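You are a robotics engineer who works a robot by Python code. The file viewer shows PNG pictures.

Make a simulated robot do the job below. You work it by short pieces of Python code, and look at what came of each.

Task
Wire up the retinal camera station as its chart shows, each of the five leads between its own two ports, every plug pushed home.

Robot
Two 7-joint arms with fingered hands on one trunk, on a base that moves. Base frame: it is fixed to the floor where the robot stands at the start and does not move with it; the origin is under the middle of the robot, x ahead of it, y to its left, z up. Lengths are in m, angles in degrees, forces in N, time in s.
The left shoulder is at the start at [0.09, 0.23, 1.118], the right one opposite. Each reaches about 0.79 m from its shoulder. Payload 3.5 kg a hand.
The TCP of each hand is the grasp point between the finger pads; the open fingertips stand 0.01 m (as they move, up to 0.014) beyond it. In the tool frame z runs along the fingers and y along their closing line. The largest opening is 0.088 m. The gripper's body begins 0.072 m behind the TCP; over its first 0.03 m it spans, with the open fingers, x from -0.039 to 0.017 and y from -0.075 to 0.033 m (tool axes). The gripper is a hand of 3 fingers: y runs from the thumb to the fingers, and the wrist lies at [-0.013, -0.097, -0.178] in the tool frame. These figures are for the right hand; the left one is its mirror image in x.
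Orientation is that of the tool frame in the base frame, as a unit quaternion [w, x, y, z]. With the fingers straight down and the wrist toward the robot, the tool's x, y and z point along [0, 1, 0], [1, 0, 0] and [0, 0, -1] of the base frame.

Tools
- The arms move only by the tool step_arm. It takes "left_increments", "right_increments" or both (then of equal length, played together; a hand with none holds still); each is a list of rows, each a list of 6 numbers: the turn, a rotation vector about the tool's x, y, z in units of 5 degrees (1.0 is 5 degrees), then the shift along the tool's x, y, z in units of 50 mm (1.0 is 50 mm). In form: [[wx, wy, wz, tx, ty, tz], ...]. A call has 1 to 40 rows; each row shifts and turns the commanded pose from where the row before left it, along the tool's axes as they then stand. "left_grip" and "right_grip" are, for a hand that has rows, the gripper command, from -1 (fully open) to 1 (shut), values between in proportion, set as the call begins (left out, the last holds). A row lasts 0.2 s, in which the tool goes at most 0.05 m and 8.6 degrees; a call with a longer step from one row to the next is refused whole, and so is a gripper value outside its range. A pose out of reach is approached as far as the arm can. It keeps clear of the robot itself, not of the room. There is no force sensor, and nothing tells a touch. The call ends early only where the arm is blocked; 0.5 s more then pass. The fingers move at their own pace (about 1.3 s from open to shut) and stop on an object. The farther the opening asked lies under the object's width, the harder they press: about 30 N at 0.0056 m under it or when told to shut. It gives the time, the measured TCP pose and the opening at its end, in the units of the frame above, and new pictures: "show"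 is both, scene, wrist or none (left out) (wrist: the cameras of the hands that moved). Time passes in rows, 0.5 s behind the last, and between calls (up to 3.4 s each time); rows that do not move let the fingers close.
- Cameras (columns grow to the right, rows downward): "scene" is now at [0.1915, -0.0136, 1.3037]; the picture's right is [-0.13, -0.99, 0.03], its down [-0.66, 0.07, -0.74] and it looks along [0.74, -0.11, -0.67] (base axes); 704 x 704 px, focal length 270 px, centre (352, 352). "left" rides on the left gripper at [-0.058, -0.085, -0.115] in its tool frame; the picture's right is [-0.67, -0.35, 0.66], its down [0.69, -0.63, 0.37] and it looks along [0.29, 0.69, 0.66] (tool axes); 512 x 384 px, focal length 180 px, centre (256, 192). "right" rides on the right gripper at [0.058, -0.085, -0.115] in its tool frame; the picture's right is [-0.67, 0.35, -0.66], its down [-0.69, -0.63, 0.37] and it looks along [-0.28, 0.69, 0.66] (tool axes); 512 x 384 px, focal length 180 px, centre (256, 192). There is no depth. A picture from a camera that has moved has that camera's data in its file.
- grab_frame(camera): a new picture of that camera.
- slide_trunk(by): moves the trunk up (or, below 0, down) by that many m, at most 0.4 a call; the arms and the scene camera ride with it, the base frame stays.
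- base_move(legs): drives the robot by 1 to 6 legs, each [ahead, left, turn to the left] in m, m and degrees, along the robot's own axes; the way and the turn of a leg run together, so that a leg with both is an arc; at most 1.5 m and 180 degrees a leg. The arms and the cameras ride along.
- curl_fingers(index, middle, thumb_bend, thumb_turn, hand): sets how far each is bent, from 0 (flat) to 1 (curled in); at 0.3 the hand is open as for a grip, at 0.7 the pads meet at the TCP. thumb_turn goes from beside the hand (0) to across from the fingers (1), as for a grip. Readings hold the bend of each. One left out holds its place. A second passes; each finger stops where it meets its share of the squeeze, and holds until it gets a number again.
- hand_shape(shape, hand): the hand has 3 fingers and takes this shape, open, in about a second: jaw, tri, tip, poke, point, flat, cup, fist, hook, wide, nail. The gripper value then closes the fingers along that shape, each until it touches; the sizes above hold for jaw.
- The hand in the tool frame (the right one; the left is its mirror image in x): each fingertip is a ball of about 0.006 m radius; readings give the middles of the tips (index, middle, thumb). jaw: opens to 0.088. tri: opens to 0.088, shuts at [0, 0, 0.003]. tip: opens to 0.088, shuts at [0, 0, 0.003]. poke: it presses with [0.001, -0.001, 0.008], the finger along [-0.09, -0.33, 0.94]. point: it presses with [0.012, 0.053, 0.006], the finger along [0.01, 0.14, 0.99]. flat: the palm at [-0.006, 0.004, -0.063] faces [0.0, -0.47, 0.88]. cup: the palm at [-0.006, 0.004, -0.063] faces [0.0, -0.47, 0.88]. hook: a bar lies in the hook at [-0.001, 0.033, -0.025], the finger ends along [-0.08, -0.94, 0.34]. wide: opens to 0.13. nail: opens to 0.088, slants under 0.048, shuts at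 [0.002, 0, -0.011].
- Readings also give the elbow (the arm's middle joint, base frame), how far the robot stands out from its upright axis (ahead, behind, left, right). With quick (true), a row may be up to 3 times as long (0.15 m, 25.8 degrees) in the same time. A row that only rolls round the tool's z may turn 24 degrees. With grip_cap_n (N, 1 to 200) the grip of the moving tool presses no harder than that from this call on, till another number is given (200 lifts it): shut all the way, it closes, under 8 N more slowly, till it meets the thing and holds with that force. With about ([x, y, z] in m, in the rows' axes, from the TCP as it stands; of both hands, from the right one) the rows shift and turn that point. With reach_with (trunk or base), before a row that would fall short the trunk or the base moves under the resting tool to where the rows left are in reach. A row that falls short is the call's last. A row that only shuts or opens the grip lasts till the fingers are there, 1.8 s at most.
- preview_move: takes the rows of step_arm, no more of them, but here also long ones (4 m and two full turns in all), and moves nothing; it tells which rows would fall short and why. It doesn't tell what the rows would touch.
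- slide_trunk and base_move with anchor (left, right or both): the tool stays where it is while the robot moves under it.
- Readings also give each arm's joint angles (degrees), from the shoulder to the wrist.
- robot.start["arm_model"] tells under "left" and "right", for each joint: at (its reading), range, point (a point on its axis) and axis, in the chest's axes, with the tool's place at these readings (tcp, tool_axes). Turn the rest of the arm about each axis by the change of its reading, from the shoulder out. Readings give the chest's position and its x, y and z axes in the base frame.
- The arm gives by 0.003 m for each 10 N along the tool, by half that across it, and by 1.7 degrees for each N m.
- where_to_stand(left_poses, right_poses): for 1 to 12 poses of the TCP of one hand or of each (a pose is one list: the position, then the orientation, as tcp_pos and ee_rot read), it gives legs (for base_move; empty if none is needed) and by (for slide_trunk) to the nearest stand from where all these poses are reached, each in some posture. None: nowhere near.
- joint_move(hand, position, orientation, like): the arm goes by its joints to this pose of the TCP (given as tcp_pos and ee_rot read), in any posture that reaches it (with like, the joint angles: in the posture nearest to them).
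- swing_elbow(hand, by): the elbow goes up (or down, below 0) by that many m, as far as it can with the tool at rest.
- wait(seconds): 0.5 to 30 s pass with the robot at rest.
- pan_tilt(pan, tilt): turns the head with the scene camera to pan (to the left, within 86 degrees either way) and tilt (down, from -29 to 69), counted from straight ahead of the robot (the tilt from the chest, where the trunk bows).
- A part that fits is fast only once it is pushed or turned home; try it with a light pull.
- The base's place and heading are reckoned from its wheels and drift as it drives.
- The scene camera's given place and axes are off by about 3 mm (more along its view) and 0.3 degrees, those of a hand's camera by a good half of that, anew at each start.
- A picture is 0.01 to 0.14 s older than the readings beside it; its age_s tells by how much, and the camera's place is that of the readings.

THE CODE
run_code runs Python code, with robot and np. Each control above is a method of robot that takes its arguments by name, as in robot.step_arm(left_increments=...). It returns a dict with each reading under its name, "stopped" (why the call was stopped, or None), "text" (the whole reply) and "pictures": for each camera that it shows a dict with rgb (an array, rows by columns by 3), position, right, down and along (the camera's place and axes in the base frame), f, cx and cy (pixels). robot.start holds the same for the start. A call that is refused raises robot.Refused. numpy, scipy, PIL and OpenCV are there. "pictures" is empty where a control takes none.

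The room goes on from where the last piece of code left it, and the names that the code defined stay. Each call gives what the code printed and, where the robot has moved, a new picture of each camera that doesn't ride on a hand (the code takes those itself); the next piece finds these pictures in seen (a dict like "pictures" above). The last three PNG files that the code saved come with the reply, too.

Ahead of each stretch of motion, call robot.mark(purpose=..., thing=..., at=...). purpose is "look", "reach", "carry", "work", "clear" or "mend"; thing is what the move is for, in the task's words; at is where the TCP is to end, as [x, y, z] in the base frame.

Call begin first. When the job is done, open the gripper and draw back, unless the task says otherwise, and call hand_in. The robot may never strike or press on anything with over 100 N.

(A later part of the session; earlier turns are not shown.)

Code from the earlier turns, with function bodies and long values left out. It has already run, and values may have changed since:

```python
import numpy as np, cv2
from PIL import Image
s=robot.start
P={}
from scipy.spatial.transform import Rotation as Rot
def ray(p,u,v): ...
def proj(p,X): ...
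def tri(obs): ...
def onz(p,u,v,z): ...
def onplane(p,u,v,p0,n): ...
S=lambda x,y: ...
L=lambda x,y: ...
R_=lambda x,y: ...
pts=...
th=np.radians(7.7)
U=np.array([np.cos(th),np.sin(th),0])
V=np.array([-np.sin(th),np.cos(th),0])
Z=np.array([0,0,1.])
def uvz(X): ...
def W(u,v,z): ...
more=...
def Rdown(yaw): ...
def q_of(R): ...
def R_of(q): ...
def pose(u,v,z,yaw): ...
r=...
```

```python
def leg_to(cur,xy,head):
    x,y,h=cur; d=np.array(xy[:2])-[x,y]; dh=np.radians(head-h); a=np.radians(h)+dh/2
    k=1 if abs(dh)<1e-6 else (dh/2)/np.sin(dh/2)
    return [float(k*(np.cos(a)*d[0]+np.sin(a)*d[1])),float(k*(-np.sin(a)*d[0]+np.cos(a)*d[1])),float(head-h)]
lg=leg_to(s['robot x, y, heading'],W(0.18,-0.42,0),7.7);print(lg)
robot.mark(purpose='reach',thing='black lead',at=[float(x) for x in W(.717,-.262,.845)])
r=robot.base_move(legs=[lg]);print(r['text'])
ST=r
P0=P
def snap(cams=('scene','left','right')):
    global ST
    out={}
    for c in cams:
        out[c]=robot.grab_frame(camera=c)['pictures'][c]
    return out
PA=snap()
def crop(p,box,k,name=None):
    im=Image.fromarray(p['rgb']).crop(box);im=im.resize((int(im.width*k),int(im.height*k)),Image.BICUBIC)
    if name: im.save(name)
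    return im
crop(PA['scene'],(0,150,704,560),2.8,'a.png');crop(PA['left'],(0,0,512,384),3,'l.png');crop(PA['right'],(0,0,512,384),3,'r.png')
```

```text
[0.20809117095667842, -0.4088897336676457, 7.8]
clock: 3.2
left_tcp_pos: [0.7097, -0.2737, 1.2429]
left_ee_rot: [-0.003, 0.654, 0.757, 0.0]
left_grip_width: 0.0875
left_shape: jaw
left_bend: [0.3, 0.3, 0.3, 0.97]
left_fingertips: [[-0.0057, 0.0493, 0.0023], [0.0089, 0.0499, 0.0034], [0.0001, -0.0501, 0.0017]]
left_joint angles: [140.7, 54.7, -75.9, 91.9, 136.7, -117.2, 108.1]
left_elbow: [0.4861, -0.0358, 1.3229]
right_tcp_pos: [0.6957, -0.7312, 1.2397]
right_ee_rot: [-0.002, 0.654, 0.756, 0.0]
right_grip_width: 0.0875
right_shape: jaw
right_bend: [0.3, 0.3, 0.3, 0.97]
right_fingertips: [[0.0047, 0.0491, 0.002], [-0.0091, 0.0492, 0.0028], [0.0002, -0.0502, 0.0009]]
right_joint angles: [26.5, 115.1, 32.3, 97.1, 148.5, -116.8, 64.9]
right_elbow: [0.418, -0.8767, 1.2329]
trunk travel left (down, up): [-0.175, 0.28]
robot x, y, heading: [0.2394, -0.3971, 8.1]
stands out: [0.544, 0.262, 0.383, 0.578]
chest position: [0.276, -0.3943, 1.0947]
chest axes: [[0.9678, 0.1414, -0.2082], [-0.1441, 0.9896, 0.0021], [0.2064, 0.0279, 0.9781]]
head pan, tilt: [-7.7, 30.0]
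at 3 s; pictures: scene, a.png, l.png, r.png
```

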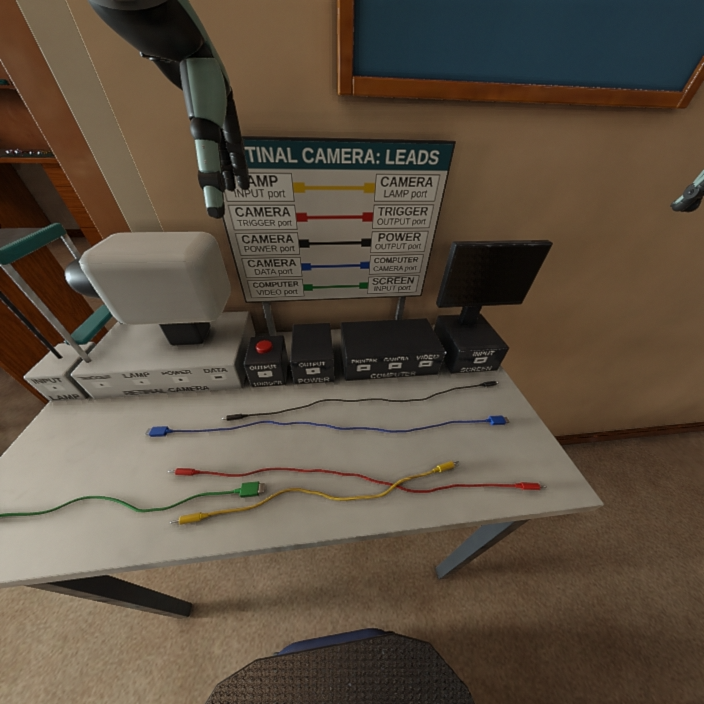

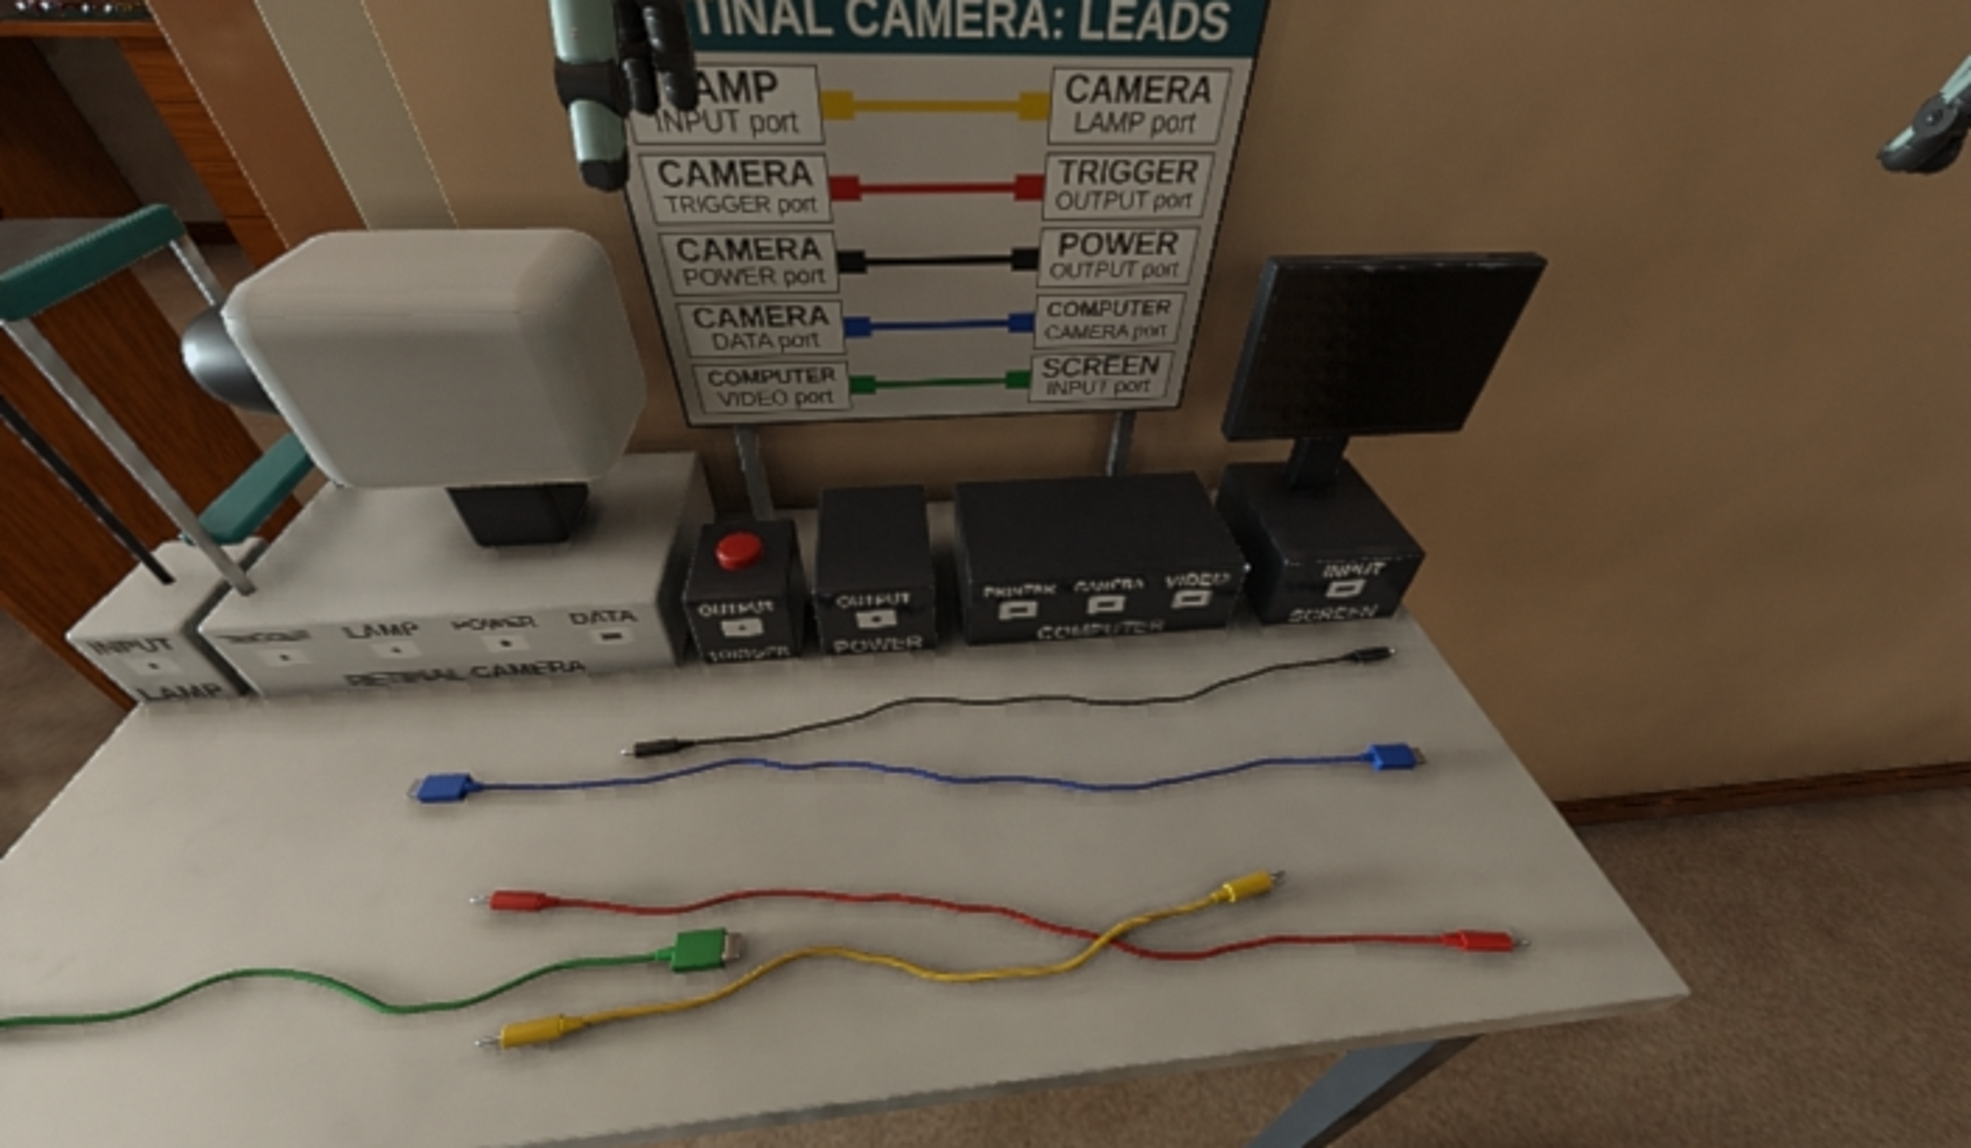

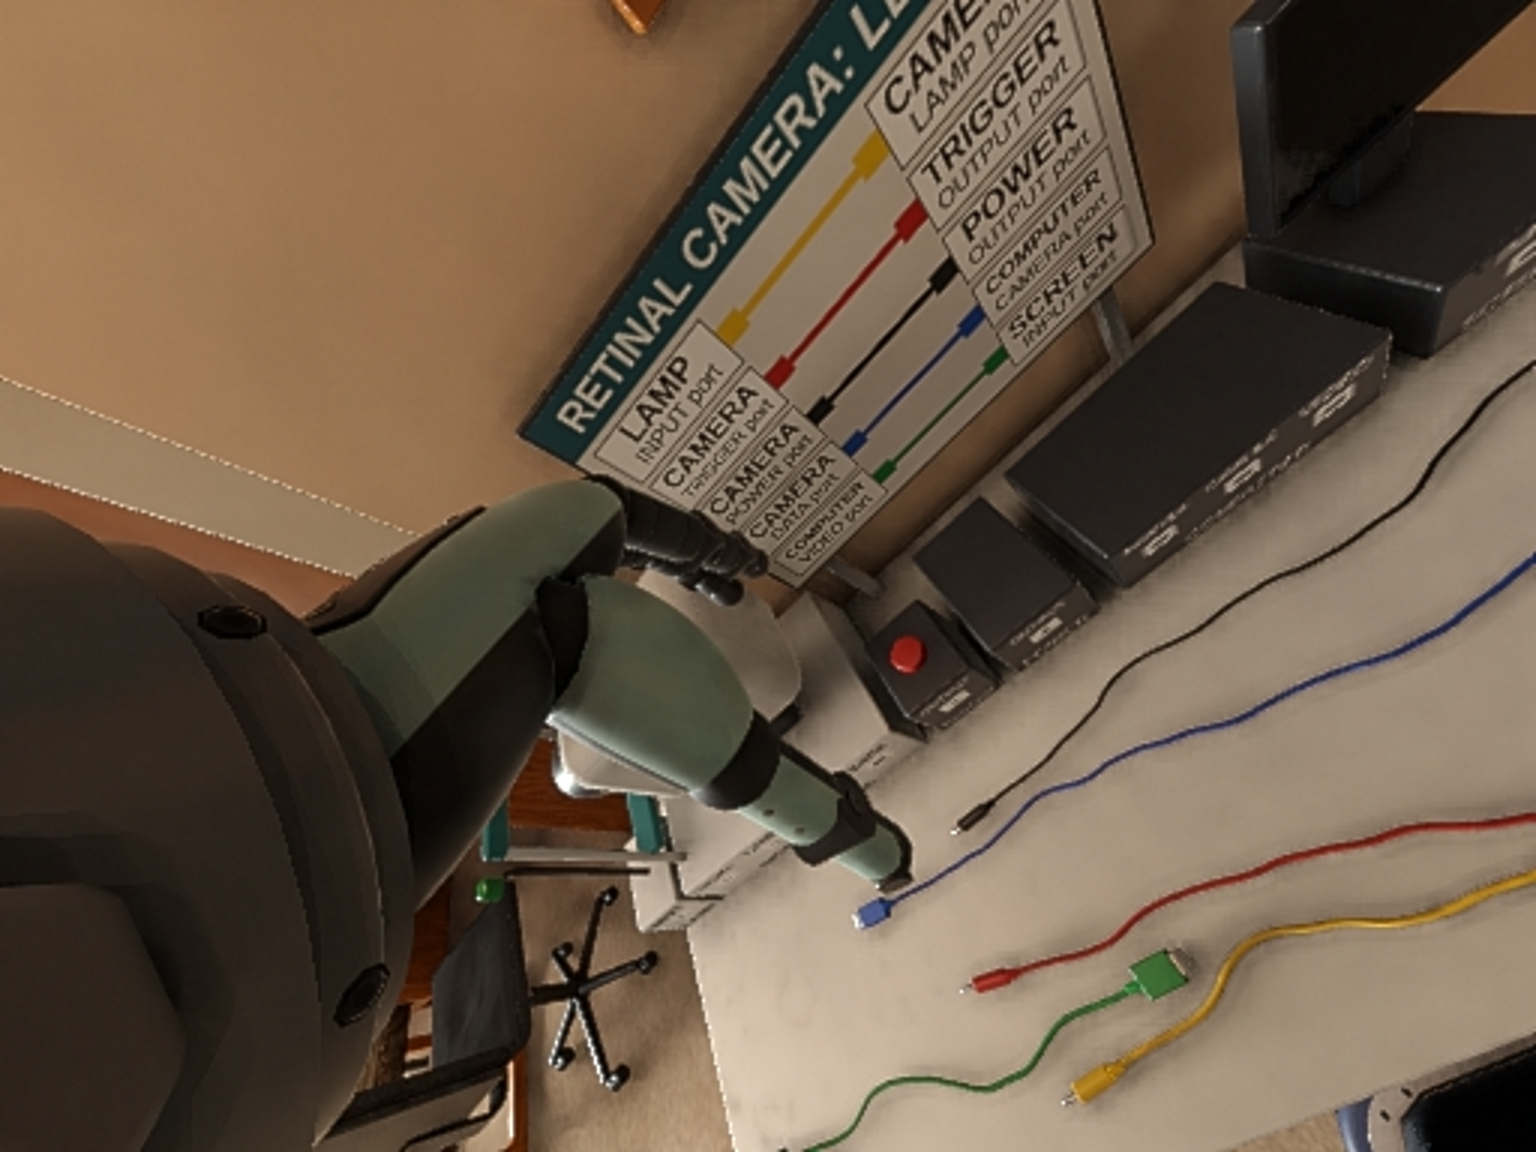

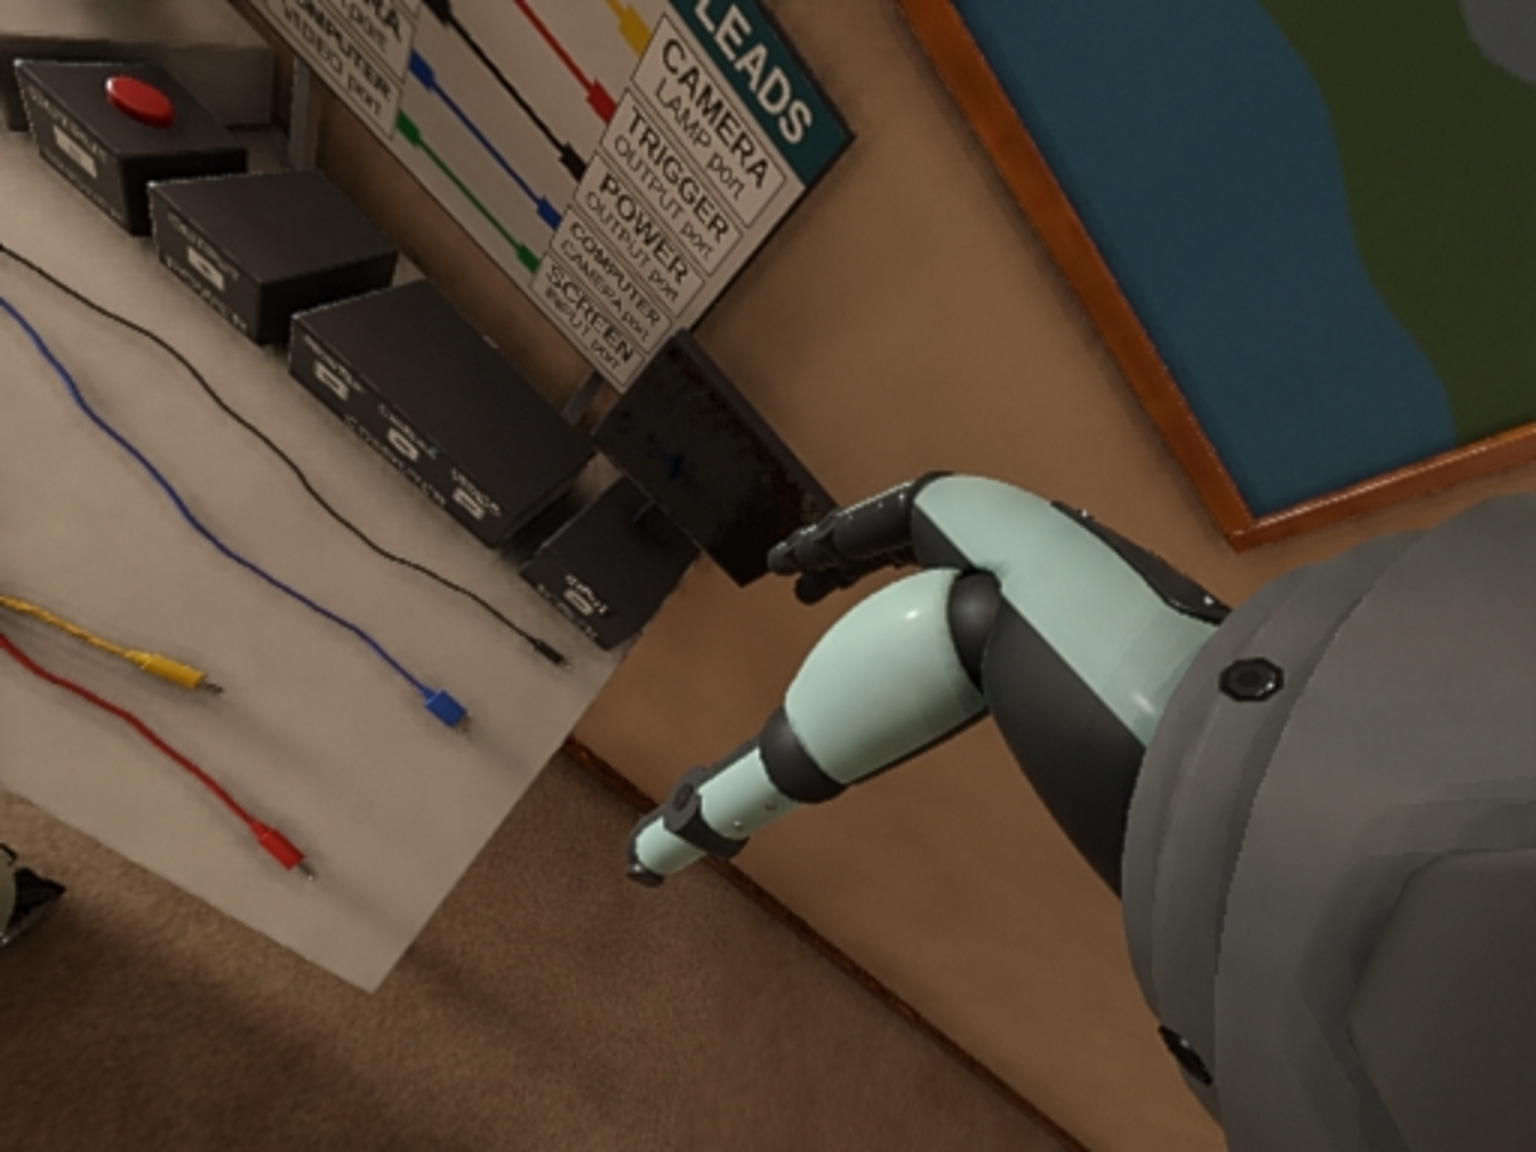

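```python
from PIL import ImageDraw
def ortho(p,c,ax,ay,w,h,res,interp=cv2.INTER_CUBIC):
    # c centre, ax = picture right, ay = picture down (3D unit vectors); w,h in m
    nx,ny=int(round(w/res)),int(round(h/res))
    gx=(np.arange(nx)+.5-nx/2)*res;gy=(np.arange(ny)+.5-ny/2)*res
    X=c+gx[None,:,None]*ax+gy[:,None,None]*ay
    q=proj(p,X)-0.5
    return cv2.remap(p['rgb'],q[...,0].astype(np.float32),q[...,1].astype(np.float32),interp)
def grid(a,res,step=0.01,label=None,gain=1.0):
    a=np.clip(a.astype(float)*gain,0,255).astype(np.uint8)
    im=Image.fromarray(a);d=ImageDraw.Draw(im,'RGBA');ny,nx=a.shape[:2];k=step/res
    for i in range(-40,41):
        col=(255,0,255,150) if i==0 else (0,255,255,60)
        d.line([(nx/2+i*k,0),(nx/2+i*k,ny)],fill=col);d.line([(0,ny/2+i*k),(nx,ny/2+i*k)],fill=col)
    if label:d.text((3,3),label,fill=(255,255,0,255))
    return im
def tile(ims,ncol,name):
    w=max(i.width for i in ims)+4;h=max(i.height for i in ims)+4;nr=(len(ims)+ncol-1)//ncol
    o=Image.new('RGB',(w*ncol,h*nr))
    for k,i in enumerate(ims):o.paste(i,((k%ncol)*w,(k//ncol)*h))
    o.save(name)
S=lambda x,y:(PA['scene'],x/2.8,y/2.8+150)
L=lambda x,y:(PA['left'],x/3,y/3)
R_=lambda x,y:(PA['right'],x/3,y/3)
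ptsA={'gR':[S(699,949),L(1157,974)],'bL':[S(443,787),L(874,913)],'rL':[S(514,901),L(991,982)],'yL':[S(532,1032),L(1093,1082)],'kL':[S(655,747),L(974,817)],
'yR':[S(1248,886),R_(176,673)],'kR':[S(1374,654),R_(550,654)],'bR':[S(1393,756),R_(446,708)],'rR':[S(1486,941),R_(283,851)],
'data':[S(612,636),L(879,760)],'trigout':[S(741,628),L(954,703),R_(76,154)],'powout':[S(876,619),L(1045,629),R_(207,269)],'printer':[S(1018,610),L(1161,541),R_(333,382)],
'cam':[S(1106,605),L(1243,475),R_(405,441)],'video':[S(1191,599),L(1333,403),R_(471,501)],'screen':[S(1345,589),R_(581,602)],'cornerR':[S(1690,993),R_(372,992)],'button':[S(739,547),L(907,652),R_(141,98)]}
XA={}
for k,o in ptsA.items(): X,e=tri(o);XA[k]=X;print(k,uvz(X),e)
ims=[]
for k in ['kL','kR','bL','bR','rL','rR','yL','yR','gR']:
    for c in ['scene','left' if k[1]=='L' or k=='gR' else 'right']:
        ims.append(grid(ortho(PA[c],XA[k],-V,-U,.08,.05,.0002),.0002,label=k+' '+c))
tile(ims,4,'a.png')
```

```text
gR [ 0.5714 -0.31    0.8471] [array([ 0.8, -0.1]), array([-0.5,  0.4])]
bL [ 0.694  -0.1284  0.8494] [array([ 1.4, -0. ]), array([-0.6,  0.5])]
rL [ 0.6103 -0.1993  0.849 ] [array([ 1.5, -0.1]), array([-0.6,  0.6])]
yL [ 0.5391 -0.2289  0.8442] [array([ 1.3, -0.2]), array([-0.6,  0.6])]
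kL [ 0.7113 -0.2607  0.8503] [array([ 1.3, -0.1]), array([-0.7,  0.6])]
yR [ 0.5759 -0.6418  0.8377] [array([0.2, 0.3]), array([ 0.1, -0.2])]
kR [ 0.7488 -0.8165  0.8427] [array([0.2, 0.3]), array([ 0.1, -0.3])]
bR [ 0.6556 -0.782   0.8413] [array([0.1, 0.1]), array([ 0. , -0.1])]
rR [ 0.5272 -0.7711  0.8403] [array([0.1, 0.1]), array([ 0. , -0.1])]
data [ 0.7892 -0.2229  0.8838] [array([0.9, 0. ]), array([-0.4,  0.4])]
trigout [ 0.7949 -0.3134  0.8735] [array([1. , 1.2]), array([-0.7, -0.7]), array([-1.3, -1.1])]
powout [ 0.7943 -0.4162  0.8755] [array([1. , 0.7]), array([-0.8, -0.2]), array([-0.6, -0.5])]
printer [ 0.7929 -0.5279  0.8755] [array([1. , 0.8]), array([-1.1, -0.6]), array([-0.8, -0.4])]
cam [ 0.7921 -0.598   0.8787] [array([ 0.6, -0.2]), array([-1.3, -0.4]), array([-1. ,  0.5])]
video [ 0.7924 -0.6688  0.878 ] [array([ 0.6, -0.1]), array([-1.2, -0.3]), array([-0.7,  0.3])]
screen [ 0.7947 -0.8025  0.8743] [array([0.1, 0.2]), array([ 0.1, -0.2])]
cornerR [ 0.4891 -0.878   0.8335] [array([-0.3, -0.2]), array([-0.1,  0.2])]
button [ 0.8399 -0.3151  0.9174] [array([1.1, 1. ]), array([-0.7, -0.3]), array([-0.8, -0.9])]
at 3 s; pictures: a.png
```

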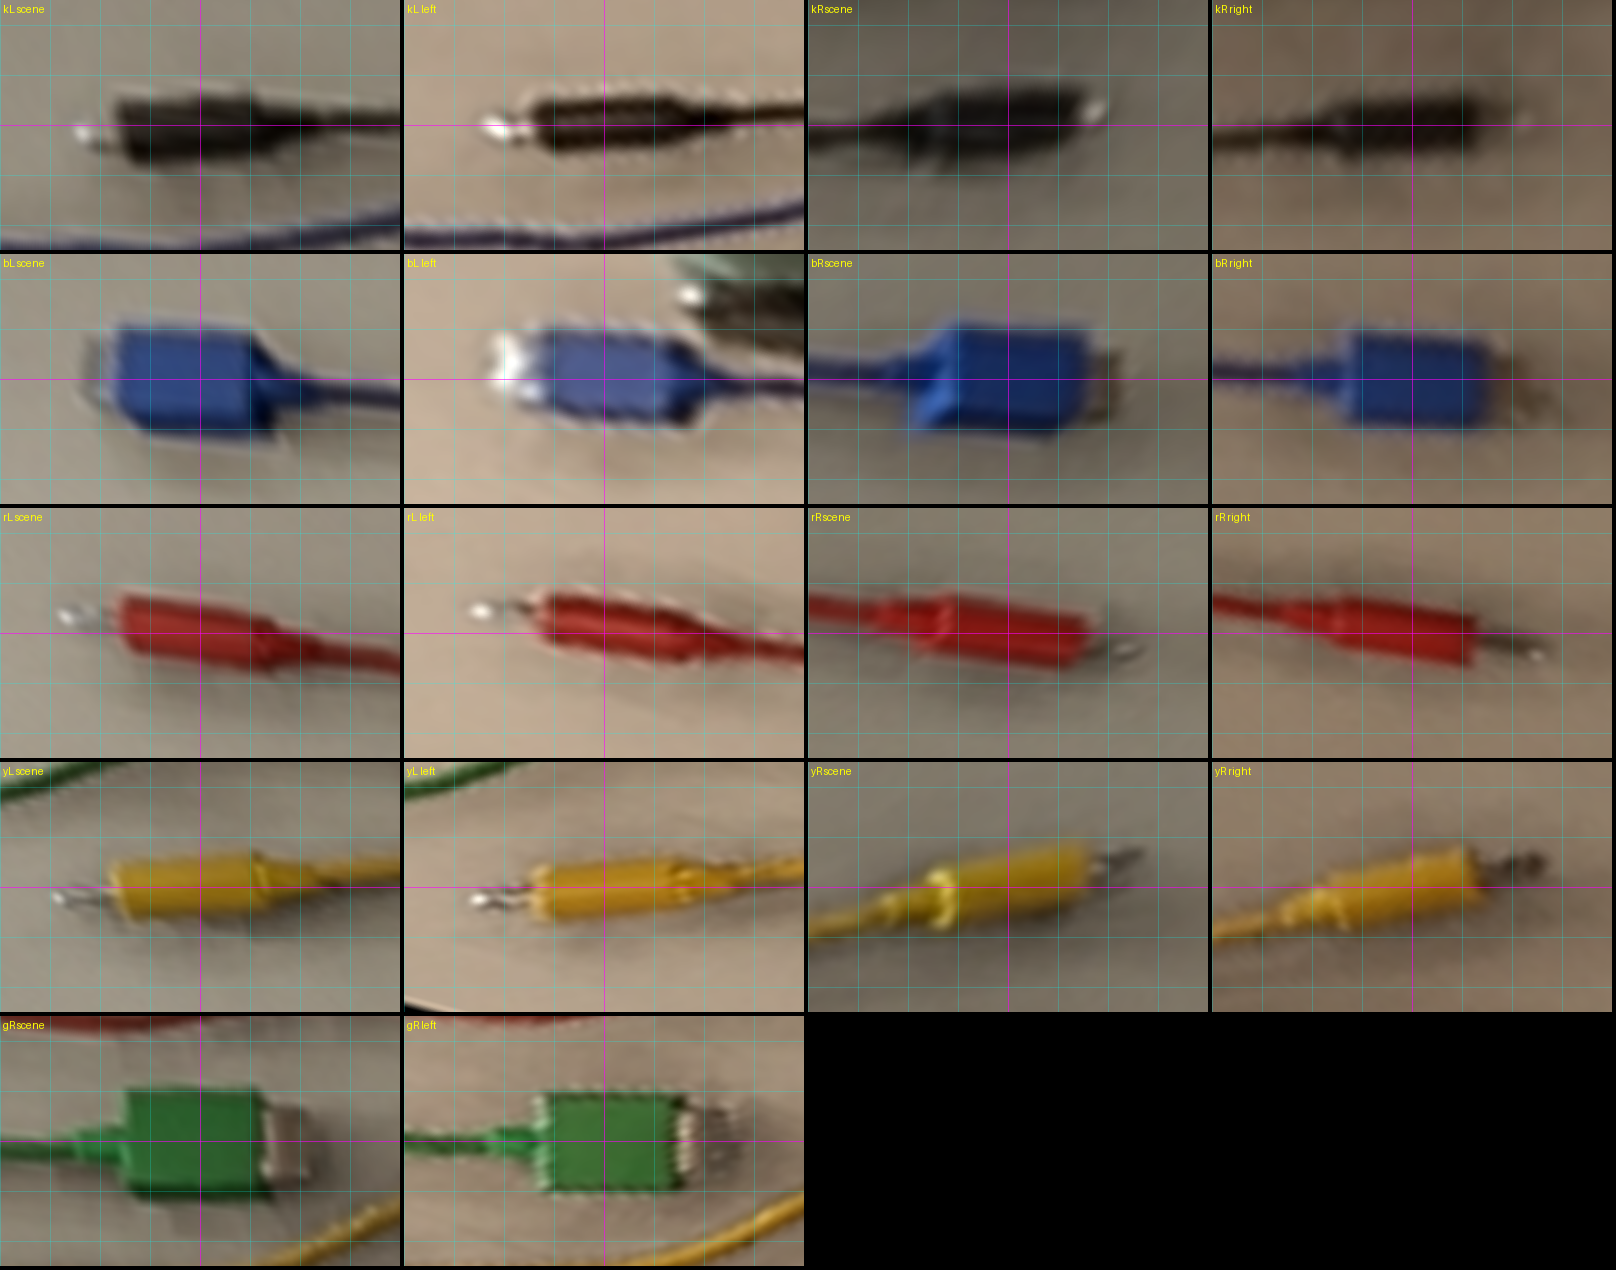

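```python
from scipy.spatial.transform import Slerp
from scipy.interpolate import CubicSpline, PchipInterpolator
def unit(a): a=np.asarray(a,float);return a/np.linalg.norm(a)
def hdir(deg): return np.cos(np.radians(deg))*U+np.sin(np.radians(deg))*V
def Rgrip(hand,a,lean=8):
    l=np.radians(lean);z=-Z*np.cos(l)+a*np.sin(l);x=a*np.cos(l)+Z*np.sin(l)
    if hand=='right':x=-x
    return np.stack([x,np.cross(z,x),z],1)
def meas(hand,r=None):
    r=r or ST;return np.array(r[hand+'_tcp_pos'],float),R_of(r[hand+'_ee_rot'])
def row(p0,R0,p1,R1):
    return [float(x) for x in list(np.degrees(Rot.from_matrix(R0.T@R1).as_rotvec())/5)+list(R0.T@(p1-p0)/0.05)]
def rows_of(poses): return [row(*poses[i],*poses[i+1]) for i in range(len(poses)-1)]
def prev(hand,wps):
    r=robot.preview_move(**{hand+'_increments':rows_of([meas(hand)]+wps)});print(hand,r['text'])
prev('left',[(W(.715,-.265,.93),Rgrip('left',hdir(93))),(W(.715,-.265,.845),Rgrip('left',hdir(93))),(W(.715,-.23,.885),Rgrip('left',hdir(60))),(W(.74,-.148,.88),Rgrip('left',U)),(W(.78,-.148,.88),Rgrip('left',U)),
 (W(.76,-.148,.93),Rgrip('left',U)),(W(.70,-.13,.90),Rgrip('left',V)),(W(.70,-.13,.845),Rgrip('left',V)),(W(.74,-.223,.88),Rgrip('left',U)),(W(.78,-.223,.88),Rgrip('left',U)),(W(.76,-.223,.93),Rgrip('left',U)),(W(.54,-.23,.9),Rgrip('left',V)),(W(.54,-.23,.845),Rgrip('left',V))])
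prev('right',[(W(.75,-.812,.93),Rgrip('right',hdir(-87))),(W(.75,-.812,.845),Rgrip('right',hdir(-87))),(W(.70,-.7,.885),Rgrip('right',hdir(-60))),(W(.74,-.417,.88),Rgrip('right',U)),(W(.78,-.417,.88),Rgrip('right',U)),
 (W(.76,-.417,.93),Rgrip('right',U)),(W(.655,-.78,.90),Rgrip('right',-V)),(W(.655,-.78,.845),Rgrip('right',-V)),(W(.74,-.6,.88),Rgrip('right',U)),(W(.78,-.6,.88),Rgrip('right',U)),(W(.76,-.6,.93),Rgrip('right',U)),(W(.575,-.64,.9),Rgrip('right',-V)),(W(.575,-.64,.845),Rgrip('right',-V))])
print(ST['left_tcp_pos'],ST['left_ee_rot'])
print(robot.grab_frame(camera='left').keys())
```

```text
left left hand would fall short: row 12, 13 (row 12: joint 4 at its end (1 is at the shoulder); short by 0.07 m and 29.0 degrees; the last pose is in reach with the trunk moved by 0.05 m; with reach_with the robot looks for a place from which the rows are in reach)
left fingertips at the last pose, as now bent (base frame): [[0.613, -0.153, 0.843], [0.612, -0.139, 0.844], [0.514, -0.161, 0.845]]
right right hand would fall short: row 12, 13 (row 12: joint 4 at its end (1 is at the shoulder); short by 0.035 m and 16.0 degrees; another posture of the arm reaches the last pose; with reach_with the robot looks for a place from which the rows are in reach)
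right fingertips at the last pose, as now bent (base frame): [[0.701, -0.544, 0.844], [0.704, -0.558, 0.845], [0.604, -0.562, 0.846]]
[0.7097, -0.2737, 1.2429] [-0.003, 0.654, 0.757, 0.0]
dict_keys(['stopped', 'text', 'taken', 'pictures'])
at 3 s; pictures: scene
```

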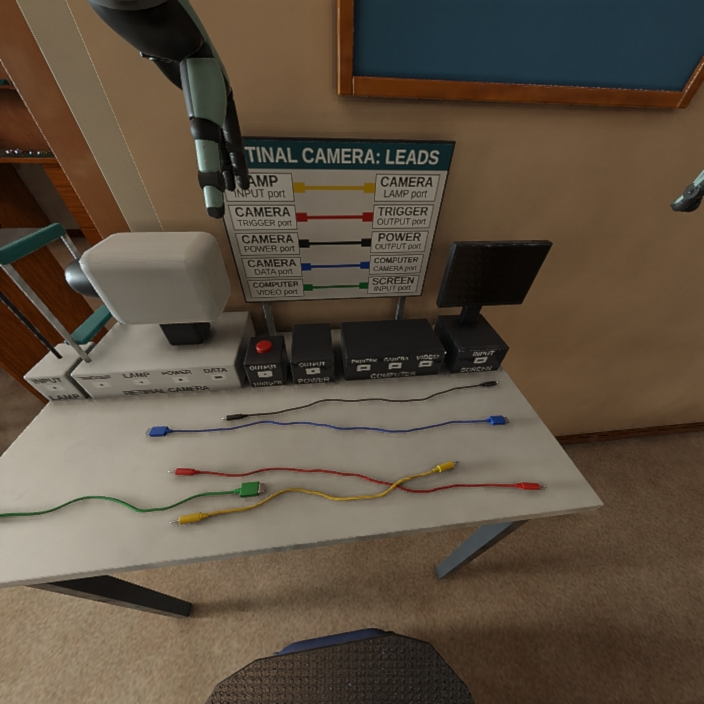

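```python
CMD={h:meas(h) for h in('left','right')}
def path(start,wps,vmax=0.04,wmax=7.5,n=None,ease=2.0):
    ps=[start]+list(wps);Pp=np.array([p for p,R in ps]);R0=start[1]
    rv=np.array([Rot.from_matrix(R0.T@R).as_rotvec() for p,R in ps])
    seg=np.array([max(np.linalg.norm(Pp[i+1]-Pp[i])/vmax,np.degrees(Rot.from_matrix(ps[i][1].T@ps[i+1][1]).magnitude())/wmax,1e-3) for i in range(len(ps)-1)])
    t=np.r_[0,np.cumsum(seg)];f=PchipInterpolator(t,np.c_[Pp,rv])
    tt=np.linspace(0,t[-1],600);y=f(tt)
    ds=np.maximum(np.linalg.norm(np.diff(y[:,:3],axis=0),axis=1)/vmax,np.degrees(np.linalg.norm(np.diff(y[:,3:],axis=0),axis=1))/wmax)+1e-9
    sl=np.r_[0,np.cumsum(ds)];Ln=sl[-1]
    need=max(1,int(np.ceil(Ln+(ease if Ln>1 else 0))))
    if n is None: return need
    w=np.minimum(1,np.minimum(np.arange(n)+1,n-np.arange(n))/(ease+1)) if ease else np.ones(n)
    ss=np.r_[0,np.cumsum(w)]/w.sum()*Ln;y=f(np.interp(ss,sl,tt))
    return [(v[:3],R0@Rot.from_rotvec(v[3:]).as_matrix()) for v in y]
LOG=[]
def report(r):
    for h in('left','right'):
        p,R=meas(h,r);pc,Rc=CMD[h]
        print(h,'uvz',uvz(p),'err mm',np.round(uvz(p-pc)*1000,1),'rot',np.round(np.degrees(uvz(Rot.from_matrix(R@Rc.T).as_rotvec())),2),'w',r[h+'_grip_width'],'elbow',uvz(np.array(r[h+'_elbow'])))
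    print('t',r['clock'],'stopped',r['stopped'],'chest',r['chest position'],'base',r['robot x, y, heading'])
def go(left=None,right=None,lg=None,rg=None,vmax=0.04,wmax=7.5,ease=2.0,hold=0,cap=None,dry=False,**kw):
    global ST
    w={h:x for h,x in(('left',left),('right',right)) if x is not None}
    n=max(path(CMD[h],x,vmax,wmax,None,ease) for h,x in w.items())
    a={};ends={}
    for h,x in w.items():
        ps=path(CMD[h],x,vmax,wmax,n,ease);a[h+'_increments']=rows_of(ps)+[[0.]*6]*hold;ends[h]=ps[-1]
    if dry: print(n,robot.preview_move(**a)['text']);return
    if lg is not None:a['left_grip']=lg
    if rg is not None:a['right_grip']=rg
    if cap is not None:a['grip_cap_n']=cap
    r=robot.step_arm(**a,**kw);ST=r;CMD.update(ends);LOG.append(r)
    if r['stopped']: print(r['text'])
    report(r);return r
gv=lambda w:float(1-2*w/0.088)
PIC=[]
def shot(cams=('scene','left','right')):
    o=snap(cams);o['st']=ST;o['i']=len(PIC);PIC.append(o);return o
PA['st']=ST
pl=W(.712,-.265,.925);pr=W(.70,-.68,.99)
robot.mark(purpose='reach',thing='black lead, left plug',at=pl.tolist())
r=go(left=[(pl,Rgrip('left',hdir(93)))],right=[(pr,Rgrip('right',hdir(-87)))],lg=gv(.03),rg=gv(.03))
print(r['text'])
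Q=shot();crop(Q['left'],(0,0,512,384),3,'l.png');crop(Q['right'],(0,0,512,384),3,'r.png');crop(Q['scene'],(0,150,704,560),2.8,'a.png')
```

```text
left uvz [ 0.7116 -0.2635  0.9268] err mm [-0.4  1.5  1.8] rot [-0.19 -0.25 -0.06] w 0.0304 elbow [ 0.5167 -0.0149  1.162 ]
right uvz [ 0.6997 -0.6772  0.9928] err mm [-0.3  2.8  2.8] rot [ 0.02 -0.07 -0.04] w 0.0309 elbow [ 0.3964 -0.8441  1.2859]
t 6.6 stopped None chest [0.2767, -0.3925, 1.0948] base [0.2394, -0.397, 8.1]
clock: 6.6
left_tcp_pos: [0.7405, -0.1658, 0.9268]
left_ee_rot: [-0.051, 0.637, 0.768, 0.045]
left_grip_width: 0.0304
left_shape: jaw
left_bend: [0.57, 0.57, 0.56, 1.0]
left_fingertips: [[-0.0052, 0.0206, 0.0029], [0.0091, 0.0211, 0.0027], [0.0, -0.0215, 0.0014]]
left_joint angles: [101.7, 63.5, -85.2, 120.3, 86.8, -96.2, 113.8]
left_elbow: [0.514, 0.0545, 1.162]
right_tcp_pos: [0.7841, -0.5773, 0.9928]
right_ee_rot: [0.054, 0.637, 0.768, -0.044]
right_grip_width: 0.0309
right_shape: jaw
right_bend: [0.57, 0.56, 0.55, 1.0]
right_fingertips: [[0.0045, 0.0205, 0.0027], [-0.0088, 0.0211, 0.0026], [-0.0005, -0.0226, 0.0019]]
right_joint angles: [-26.5, 141.4, 40.7, 117.3, 97.1, -55.5, 80.6]
right_elbow: [0.5059, -0.7834, 1.2859]
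left joints allow a turn about the tool's z of: [140.0, -90.0]
right joints allow a turn about the tool's z of: [40.0, -90.0]
trunk travel left (down, up): [-0.175, 0.28]
robot x, y, heading: [0.2394, -0.397, 8.1]
stands out: [0.577, 0.262, 0.476, 0.498]
chest position: [0.2767, -0.3925, 1.0948]
chest axes: [[0.9679, 0.1411, -0.2082], [-0.1442, 0.9896, 0.0003], [0.2061, 0.0297, 0.9781]]
head pan, tilt: [-7.6, 30.0]
at 7 s; pictures: scene, l.png, r.png, a.png
```

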